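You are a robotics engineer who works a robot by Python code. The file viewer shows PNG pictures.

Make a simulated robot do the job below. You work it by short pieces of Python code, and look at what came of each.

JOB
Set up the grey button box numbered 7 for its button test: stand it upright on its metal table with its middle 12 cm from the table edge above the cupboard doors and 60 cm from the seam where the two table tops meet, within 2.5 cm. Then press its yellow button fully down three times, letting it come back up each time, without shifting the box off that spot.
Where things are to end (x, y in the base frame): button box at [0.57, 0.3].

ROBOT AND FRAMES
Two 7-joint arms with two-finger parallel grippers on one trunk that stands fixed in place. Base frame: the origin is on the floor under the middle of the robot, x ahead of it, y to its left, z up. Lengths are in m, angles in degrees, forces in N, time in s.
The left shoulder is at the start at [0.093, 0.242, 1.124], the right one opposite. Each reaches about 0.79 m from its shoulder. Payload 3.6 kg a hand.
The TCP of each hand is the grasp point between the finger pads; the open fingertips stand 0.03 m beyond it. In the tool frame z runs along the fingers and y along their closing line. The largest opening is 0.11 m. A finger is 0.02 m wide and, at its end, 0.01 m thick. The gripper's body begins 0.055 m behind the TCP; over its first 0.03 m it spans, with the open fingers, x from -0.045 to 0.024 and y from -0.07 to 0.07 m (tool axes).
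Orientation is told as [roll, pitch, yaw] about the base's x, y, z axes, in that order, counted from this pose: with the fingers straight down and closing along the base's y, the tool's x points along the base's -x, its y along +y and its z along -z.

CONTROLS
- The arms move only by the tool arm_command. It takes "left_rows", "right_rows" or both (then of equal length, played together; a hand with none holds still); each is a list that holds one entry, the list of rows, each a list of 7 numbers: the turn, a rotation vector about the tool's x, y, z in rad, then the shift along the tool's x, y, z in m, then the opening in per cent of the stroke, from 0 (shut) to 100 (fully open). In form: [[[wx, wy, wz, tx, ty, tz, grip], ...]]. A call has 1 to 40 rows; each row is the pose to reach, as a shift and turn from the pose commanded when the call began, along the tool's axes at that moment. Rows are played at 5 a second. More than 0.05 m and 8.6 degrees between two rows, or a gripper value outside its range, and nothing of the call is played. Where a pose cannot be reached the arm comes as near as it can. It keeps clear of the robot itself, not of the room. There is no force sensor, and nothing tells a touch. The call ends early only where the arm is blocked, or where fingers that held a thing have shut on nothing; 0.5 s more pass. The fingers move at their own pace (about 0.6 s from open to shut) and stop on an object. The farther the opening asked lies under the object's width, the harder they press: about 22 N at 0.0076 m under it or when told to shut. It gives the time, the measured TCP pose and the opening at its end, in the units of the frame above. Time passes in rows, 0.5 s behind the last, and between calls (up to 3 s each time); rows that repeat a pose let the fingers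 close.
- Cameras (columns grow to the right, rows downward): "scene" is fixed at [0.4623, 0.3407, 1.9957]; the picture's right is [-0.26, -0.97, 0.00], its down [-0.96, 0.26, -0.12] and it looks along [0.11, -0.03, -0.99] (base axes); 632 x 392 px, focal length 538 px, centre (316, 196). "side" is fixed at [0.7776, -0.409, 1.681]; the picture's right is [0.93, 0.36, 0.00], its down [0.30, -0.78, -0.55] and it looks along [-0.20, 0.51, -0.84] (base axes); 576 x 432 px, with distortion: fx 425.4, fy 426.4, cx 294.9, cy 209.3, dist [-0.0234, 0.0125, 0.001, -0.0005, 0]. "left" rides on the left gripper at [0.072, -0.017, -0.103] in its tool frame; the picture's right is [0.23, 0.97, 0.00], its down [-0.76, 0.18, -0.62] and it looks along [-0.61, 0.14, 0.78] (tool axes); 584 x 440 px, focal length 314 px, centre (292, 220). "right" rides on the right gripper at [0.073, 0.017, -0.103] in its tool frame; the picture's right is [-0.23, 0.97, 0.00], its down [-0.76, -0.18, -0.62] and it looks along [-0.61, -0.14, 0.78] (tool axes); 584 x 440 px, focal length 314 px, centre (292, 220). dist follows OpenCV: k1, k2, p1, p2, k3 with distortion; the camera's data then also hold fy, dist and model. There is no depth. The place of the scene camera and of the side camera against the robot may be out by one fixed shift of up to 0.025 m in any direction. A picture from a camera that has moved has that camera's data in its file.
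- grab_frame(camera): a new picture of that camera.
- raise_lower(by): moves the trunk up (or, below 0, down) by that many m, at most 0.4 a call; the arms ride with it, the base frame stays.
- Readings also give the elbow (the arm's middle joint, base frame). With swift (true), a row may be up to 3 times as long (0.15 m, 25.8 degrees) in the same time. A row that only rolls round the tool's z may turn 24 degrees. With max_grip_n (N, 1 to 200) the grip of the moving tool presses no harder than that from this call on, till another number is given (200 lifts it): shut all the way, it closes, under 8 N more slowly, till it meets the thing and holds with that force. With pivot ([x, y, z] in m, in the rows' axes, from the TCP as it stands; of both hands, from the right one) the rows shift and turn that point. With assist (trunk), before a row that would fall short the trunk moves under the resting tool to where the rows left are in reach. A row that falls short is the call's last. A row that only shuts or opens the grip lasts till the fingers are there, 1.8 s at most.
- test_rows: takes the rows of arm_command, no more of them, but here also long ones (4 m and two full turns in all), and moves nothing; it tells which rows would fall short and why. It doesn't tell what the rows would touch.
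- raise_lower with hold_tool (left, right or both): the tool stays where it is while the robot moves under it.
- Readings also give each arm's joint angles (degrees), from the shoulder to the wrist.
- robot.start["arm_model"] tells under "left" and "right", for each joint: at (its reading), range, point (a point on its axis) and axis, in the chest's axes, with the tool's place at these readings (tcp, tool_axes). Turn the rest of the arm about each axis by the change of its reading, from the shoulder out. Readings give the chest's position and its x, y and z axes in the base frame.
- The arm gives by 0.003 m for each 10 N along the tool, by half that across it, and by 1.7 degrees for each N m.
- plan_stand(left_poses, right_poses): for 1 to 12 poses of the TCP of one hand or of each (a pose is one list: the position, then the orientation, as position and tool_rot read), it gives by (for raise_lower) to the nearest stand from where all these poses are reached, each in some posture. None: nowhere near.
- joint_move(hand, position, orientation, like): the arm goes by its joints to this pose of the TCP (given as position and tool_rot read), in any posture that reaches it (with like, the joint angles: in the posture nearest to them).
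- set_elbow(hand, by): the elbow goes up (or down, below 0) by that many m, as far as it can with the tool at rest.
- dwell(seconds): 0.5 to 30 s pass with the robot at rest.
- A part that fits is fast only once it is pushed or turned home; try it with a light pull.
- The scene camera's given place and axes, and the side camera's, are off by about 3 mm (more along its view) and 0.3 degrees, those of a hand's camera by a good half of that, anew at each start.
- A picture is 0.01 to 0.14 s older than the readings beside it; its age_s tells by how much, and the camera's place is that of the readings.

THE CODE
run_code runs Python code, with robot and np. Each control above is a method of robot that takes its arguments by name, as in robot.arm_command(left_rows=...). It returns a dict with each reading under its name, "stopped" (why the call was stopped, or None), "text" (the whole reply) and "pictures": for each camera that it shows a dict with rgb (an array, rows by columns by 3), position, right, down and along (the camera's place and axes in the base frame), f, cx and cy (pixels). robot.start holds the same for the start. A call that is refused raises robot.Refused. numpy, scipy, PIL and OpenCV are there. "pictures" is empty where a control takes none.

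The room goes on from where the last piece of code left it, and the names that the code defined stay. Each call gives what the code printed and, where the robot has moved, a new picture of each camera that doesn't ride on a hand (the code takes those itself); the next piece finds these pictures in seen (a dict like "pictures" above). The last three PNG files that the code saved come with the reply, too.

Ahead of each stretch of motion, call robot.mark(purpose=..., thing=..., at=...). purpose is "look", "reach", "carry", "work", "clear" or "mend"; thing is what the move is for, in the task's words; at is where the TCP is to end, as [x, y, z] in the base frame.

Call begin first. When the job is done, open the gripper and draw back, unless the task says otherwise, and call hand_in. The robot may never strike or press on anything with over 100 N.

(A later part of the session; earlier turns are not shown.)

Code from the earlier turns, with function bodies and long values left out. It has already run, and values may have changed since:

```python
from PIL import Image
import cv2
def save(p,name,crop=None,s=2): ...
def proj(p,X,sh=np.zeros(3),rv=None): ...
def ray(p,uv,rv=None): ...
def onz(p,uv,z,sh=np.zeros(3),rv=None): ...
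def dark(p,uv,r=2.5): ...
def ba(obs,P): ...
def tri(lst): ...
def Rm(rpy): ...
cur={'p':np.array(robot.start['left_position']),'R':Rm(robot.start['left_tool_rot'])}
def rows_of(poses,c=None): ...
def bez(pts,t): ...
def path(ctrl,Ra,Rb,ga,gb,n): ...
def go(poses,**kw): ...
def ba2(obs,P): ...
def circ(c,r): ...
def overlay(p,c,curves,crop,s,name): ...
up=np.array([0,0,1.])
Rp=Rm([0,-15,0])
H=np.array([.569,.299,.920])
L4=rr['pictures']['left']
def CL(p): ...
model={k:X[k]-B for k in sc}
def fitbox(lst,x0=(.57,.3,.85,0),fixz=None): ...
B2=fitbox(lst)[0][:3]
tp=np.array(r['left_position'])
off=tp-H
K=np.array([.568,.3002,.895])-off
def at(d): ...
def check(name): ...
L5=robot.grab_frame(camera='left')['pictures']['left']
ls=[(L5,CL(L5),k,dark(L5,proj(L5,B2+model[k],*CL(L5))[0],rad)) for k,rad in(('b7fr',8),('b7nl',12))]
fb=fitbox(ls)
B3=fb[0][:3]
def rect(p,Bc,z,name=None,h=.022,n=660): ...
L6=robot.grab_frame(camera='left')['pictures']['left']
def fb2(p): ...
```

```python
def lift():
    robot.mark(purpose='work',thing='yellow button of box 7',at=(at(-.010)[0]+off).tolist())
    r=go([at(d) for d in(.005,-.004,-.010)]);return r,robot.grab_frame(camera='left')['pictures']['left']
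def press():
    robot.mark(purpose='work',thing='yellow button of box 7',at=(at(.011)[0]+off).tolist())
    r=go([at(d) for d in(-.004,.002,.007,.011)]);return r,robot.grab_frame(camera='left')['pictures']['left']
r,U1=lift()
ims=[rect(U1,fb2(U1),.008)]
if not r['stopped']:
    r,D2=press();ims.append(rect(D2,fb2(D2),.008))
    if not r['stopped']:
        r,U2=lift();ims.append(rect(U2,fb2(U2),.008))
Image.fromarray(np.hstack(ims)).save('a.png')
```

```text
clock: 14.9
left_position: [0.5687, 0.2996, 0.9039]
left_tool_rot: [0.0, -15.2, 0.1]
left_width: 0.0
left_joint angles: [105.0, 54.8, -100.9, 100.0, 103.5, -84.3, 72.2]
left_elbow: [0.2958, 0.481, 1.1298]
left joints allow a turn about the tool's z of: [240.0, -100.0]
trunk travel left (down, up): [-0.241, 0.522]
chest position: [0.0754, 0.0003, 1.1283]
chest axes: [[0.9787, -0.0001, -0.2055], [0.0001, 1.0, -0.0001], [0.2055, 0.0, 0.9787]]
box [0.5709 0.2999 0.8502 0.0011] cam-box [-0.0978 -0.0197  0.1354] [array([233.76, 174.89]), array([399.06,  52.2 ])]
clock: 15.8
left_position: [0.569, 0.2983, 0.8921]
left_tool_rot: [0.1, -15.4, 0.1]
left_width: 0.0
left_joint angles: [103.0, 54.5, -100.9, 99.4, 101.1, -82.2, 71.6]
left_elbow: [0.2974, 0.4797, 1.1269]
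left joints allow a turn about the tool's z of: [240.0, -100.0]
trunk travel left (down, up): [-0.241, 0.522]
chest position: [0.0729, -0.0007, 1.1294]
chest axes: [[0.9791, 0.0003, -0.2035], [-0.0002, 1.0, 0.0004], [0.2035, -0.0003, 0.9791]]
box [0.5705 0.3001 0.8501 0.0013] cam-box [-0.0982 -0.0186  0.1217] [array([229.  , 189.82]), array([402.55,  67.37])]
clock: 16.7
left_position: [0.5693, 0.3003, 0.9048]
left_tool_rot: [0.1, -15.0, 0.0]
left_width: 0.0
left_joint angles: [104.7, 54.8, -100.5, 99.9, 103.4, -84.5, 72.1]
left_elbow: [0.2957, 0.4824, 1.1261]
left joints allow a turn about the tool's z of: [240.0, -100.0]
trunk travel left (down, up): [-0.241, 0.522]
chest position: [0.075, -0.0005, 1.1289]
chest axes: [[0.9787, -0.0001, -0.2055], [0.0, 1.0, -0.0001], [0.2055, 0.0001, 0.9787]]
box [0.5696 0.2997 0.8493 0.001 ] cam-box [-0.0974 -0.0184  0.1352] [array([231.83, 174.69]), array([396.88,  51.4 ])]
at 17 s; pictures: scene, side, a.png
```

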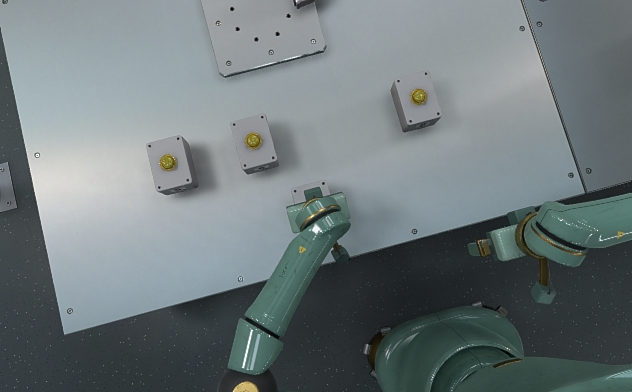

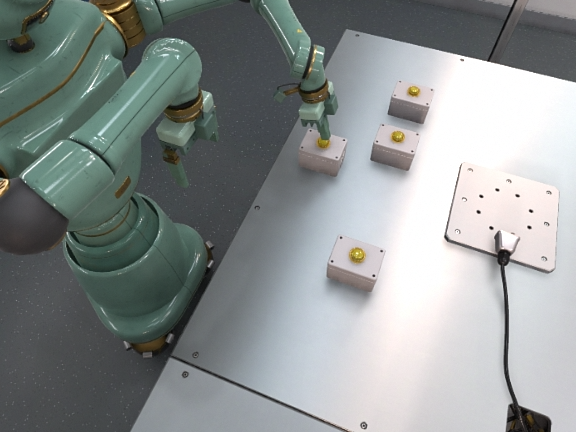

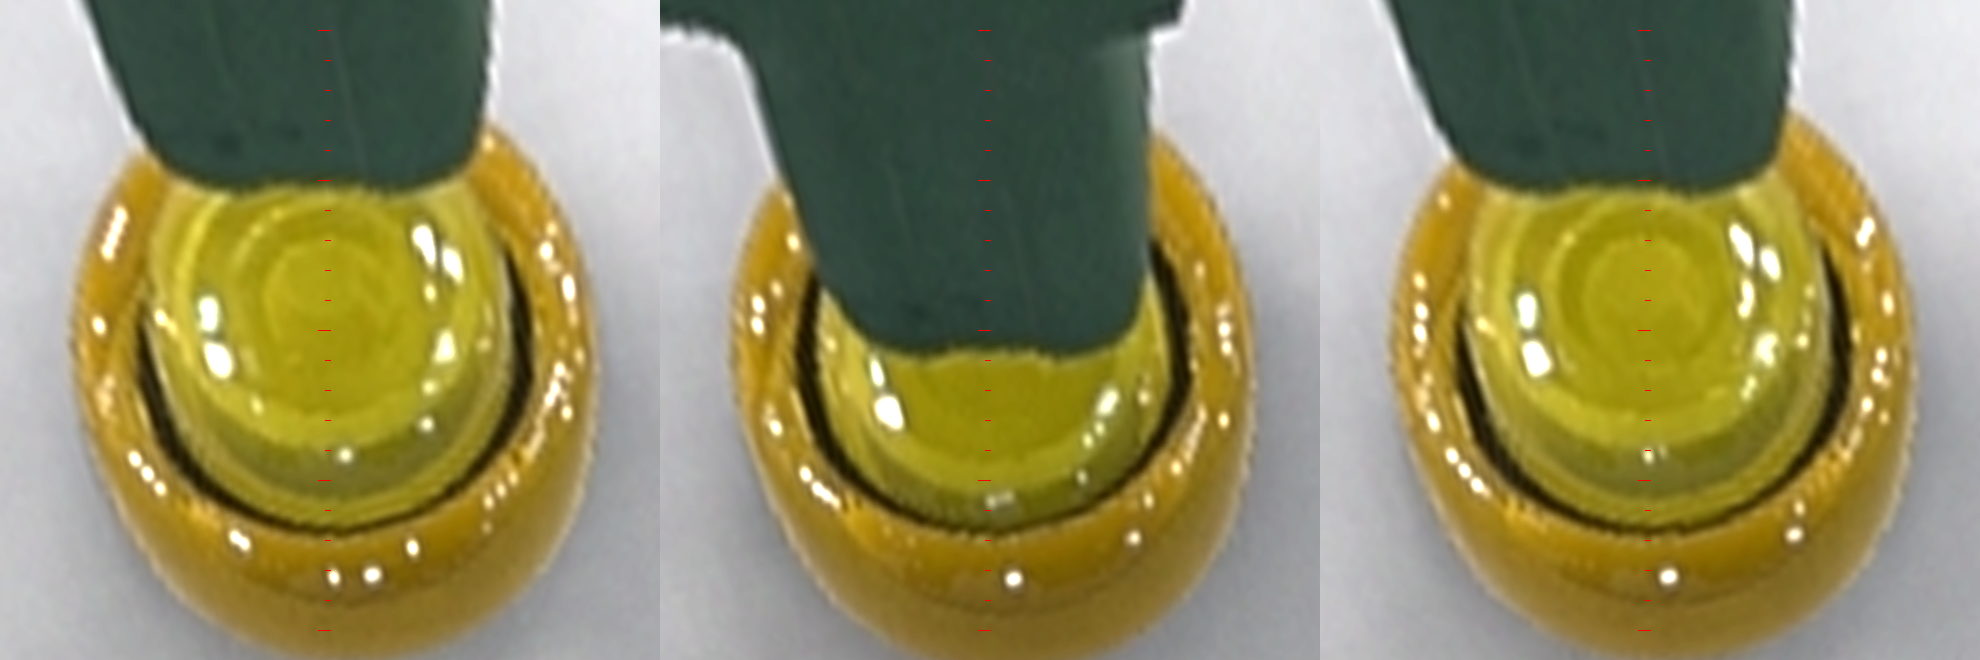

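```python
r,D3=press();b=fb2(D3);ims=[rect(D3,b,.008)]
if not r['stopped'] and (D3['position']-b)[2]<.1221:
    E=np.array([.51,.31,1.02]);a=cur['p'].copy()
    ps=path([a,a+up*.06,a+up*.10,E],Rp,Rp,0,0,9)
    ps=[(p,R,g) for (p,R,_),g in zip(ps,[0,0,0,0,20,40,60,80,100])]
    t=robot.test_rows(left_rows=rows_of(ps));print(t['text'])
    if 'every row' in t['text']:
        robot.mark(purpose='clear',thing='grey button box numbered 7',at=E.tolist())
        r=go(ps)
        U3=robot.grab_frame(camera='left')['pictures']['left']
        ls=[(U3,CL(U3),k,dark(U3,proj(U3,B2+model[k],*CL(U3))[0],6)) for k in model]
        f=fitbox(ls);print(f);ims.append(rect(U3,f[0][:3],.008));save(U3,'b.png')
Image.fromarray(np.hstack(ims)).save('a.png')
```

```text
clock: 17.7
left_position: [0.5695, 0.3007, 0.8916]
left_tool_rot: [0.0, -15.5, 0.1]
left_width: 0.0
left_joint angles: [102.7, 54.5, -100.5, 99.3, 101.1, -82.5, 71.6]
left_elbow: [0.2987, 0.4782, 1.1228]
left joints allow a turn about the tool's z of: [240.0, -100.0]
trunk travel left (down, up): [-0.241, 0.522]
chest position: [0.0717, -0.0002, 1.129]
chest axes: [[0.9791, 0.0003, -0.2035], [-0.0002, 1.0, 0.0004], [0.2035, -0.0003, 0.9791]]
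box [0.5708 0.3    0.8494 0.003 ] cam-box [-0.0981 -0.0186  0.1213] [array([228.64, 189.85]), array([402.26,  67.1 ])]
every row is in reach
clock: 19.9
left_position: [0.5097, 0.3103, 1.0213]
left_tool_rot: [0.1, -15.0, -0.1]
left_width: 0.1096
left_joint angles: [122.3, 63.5, -99.6, 113.0, 122.1, -102.2, 81.0]
left_elbow: [0.2521, 0.509, 1.1773]
left joints allow a turn about the tool's z of: [290.0, -100.0]
trunk travel left (down, up): [-0.241, 0.522]
chest position: [0.0744, 0.0008, 1.1277]
chest axes: [[0.9785, 0.0, -0.2064], [0.0, 1.0, -0.0001], [0.2064, 0.0001, 0.9785]]
(array([ 0.5707,  0.3015,  0.8512, -0.0012]), array([-0.02,  0.05,  0.05, -0.02, -0.04, -0.03,  0.01, -0.02]))
at 20 s; pictures: scene, side, b.png, a.png
```

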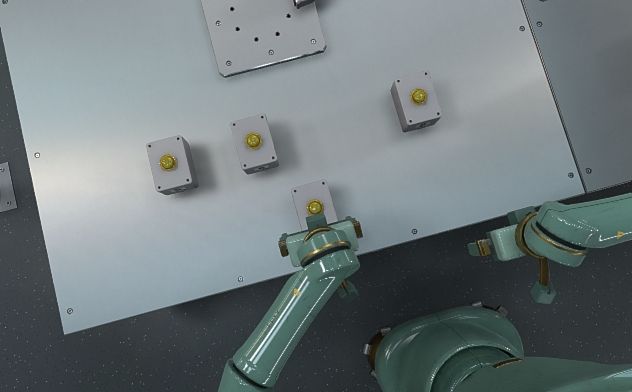

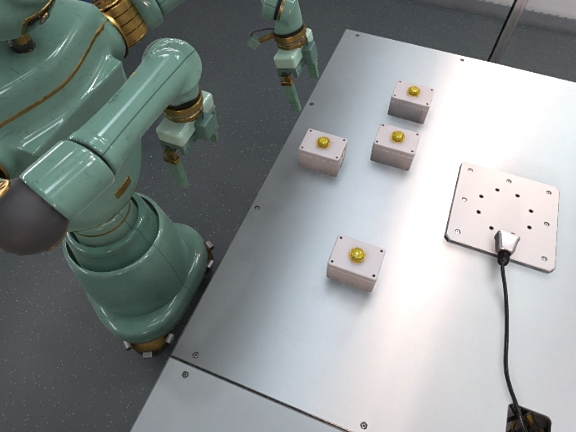

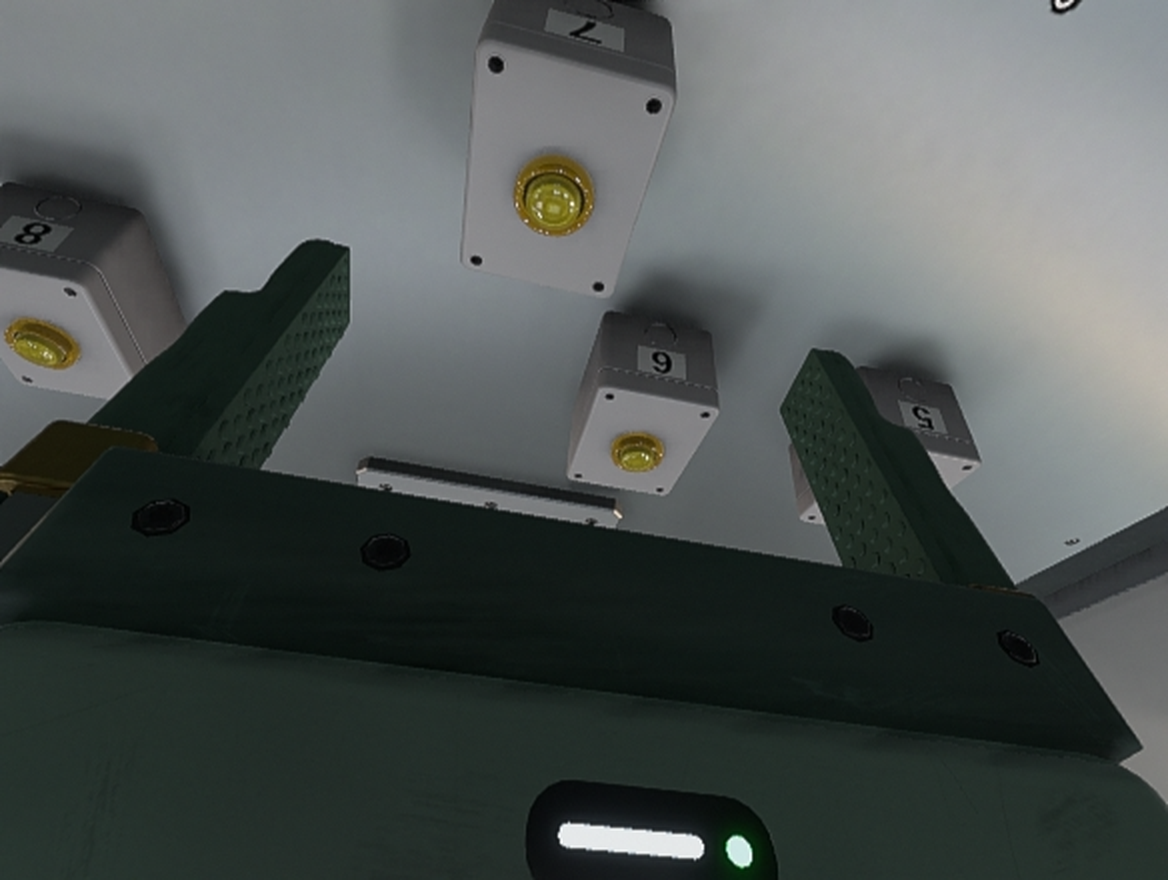

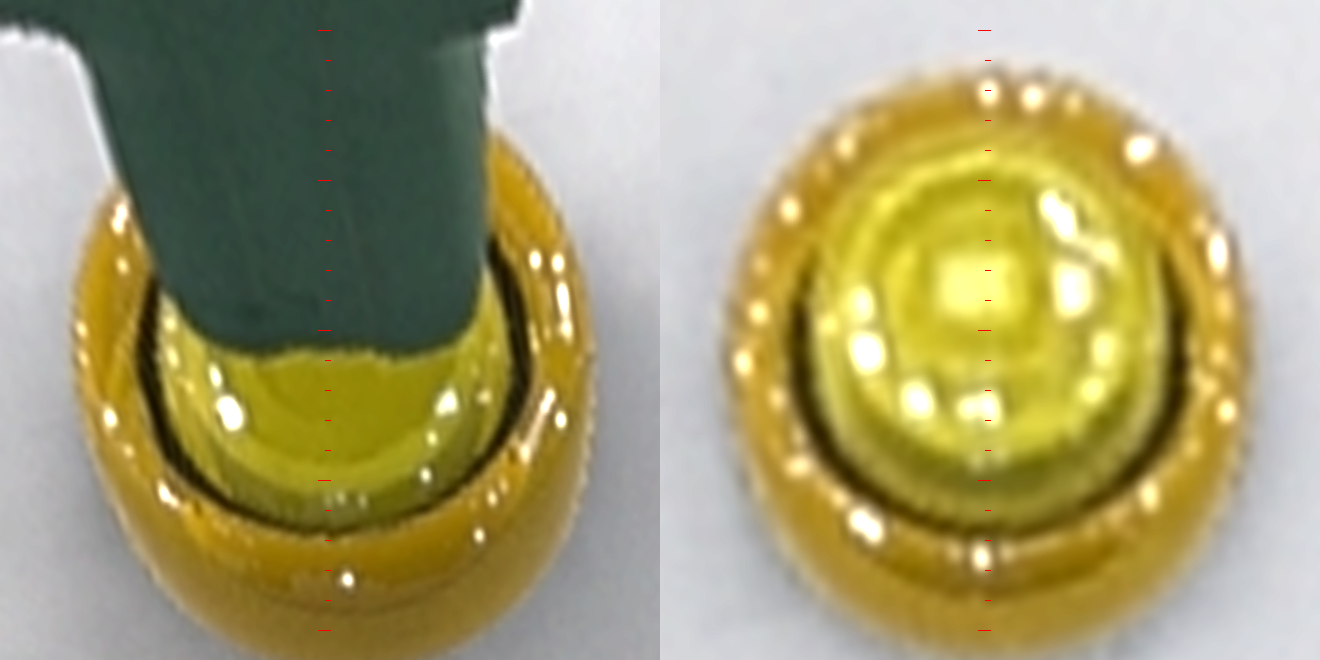

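Request:
hand_in()

```text
Handed in.
```

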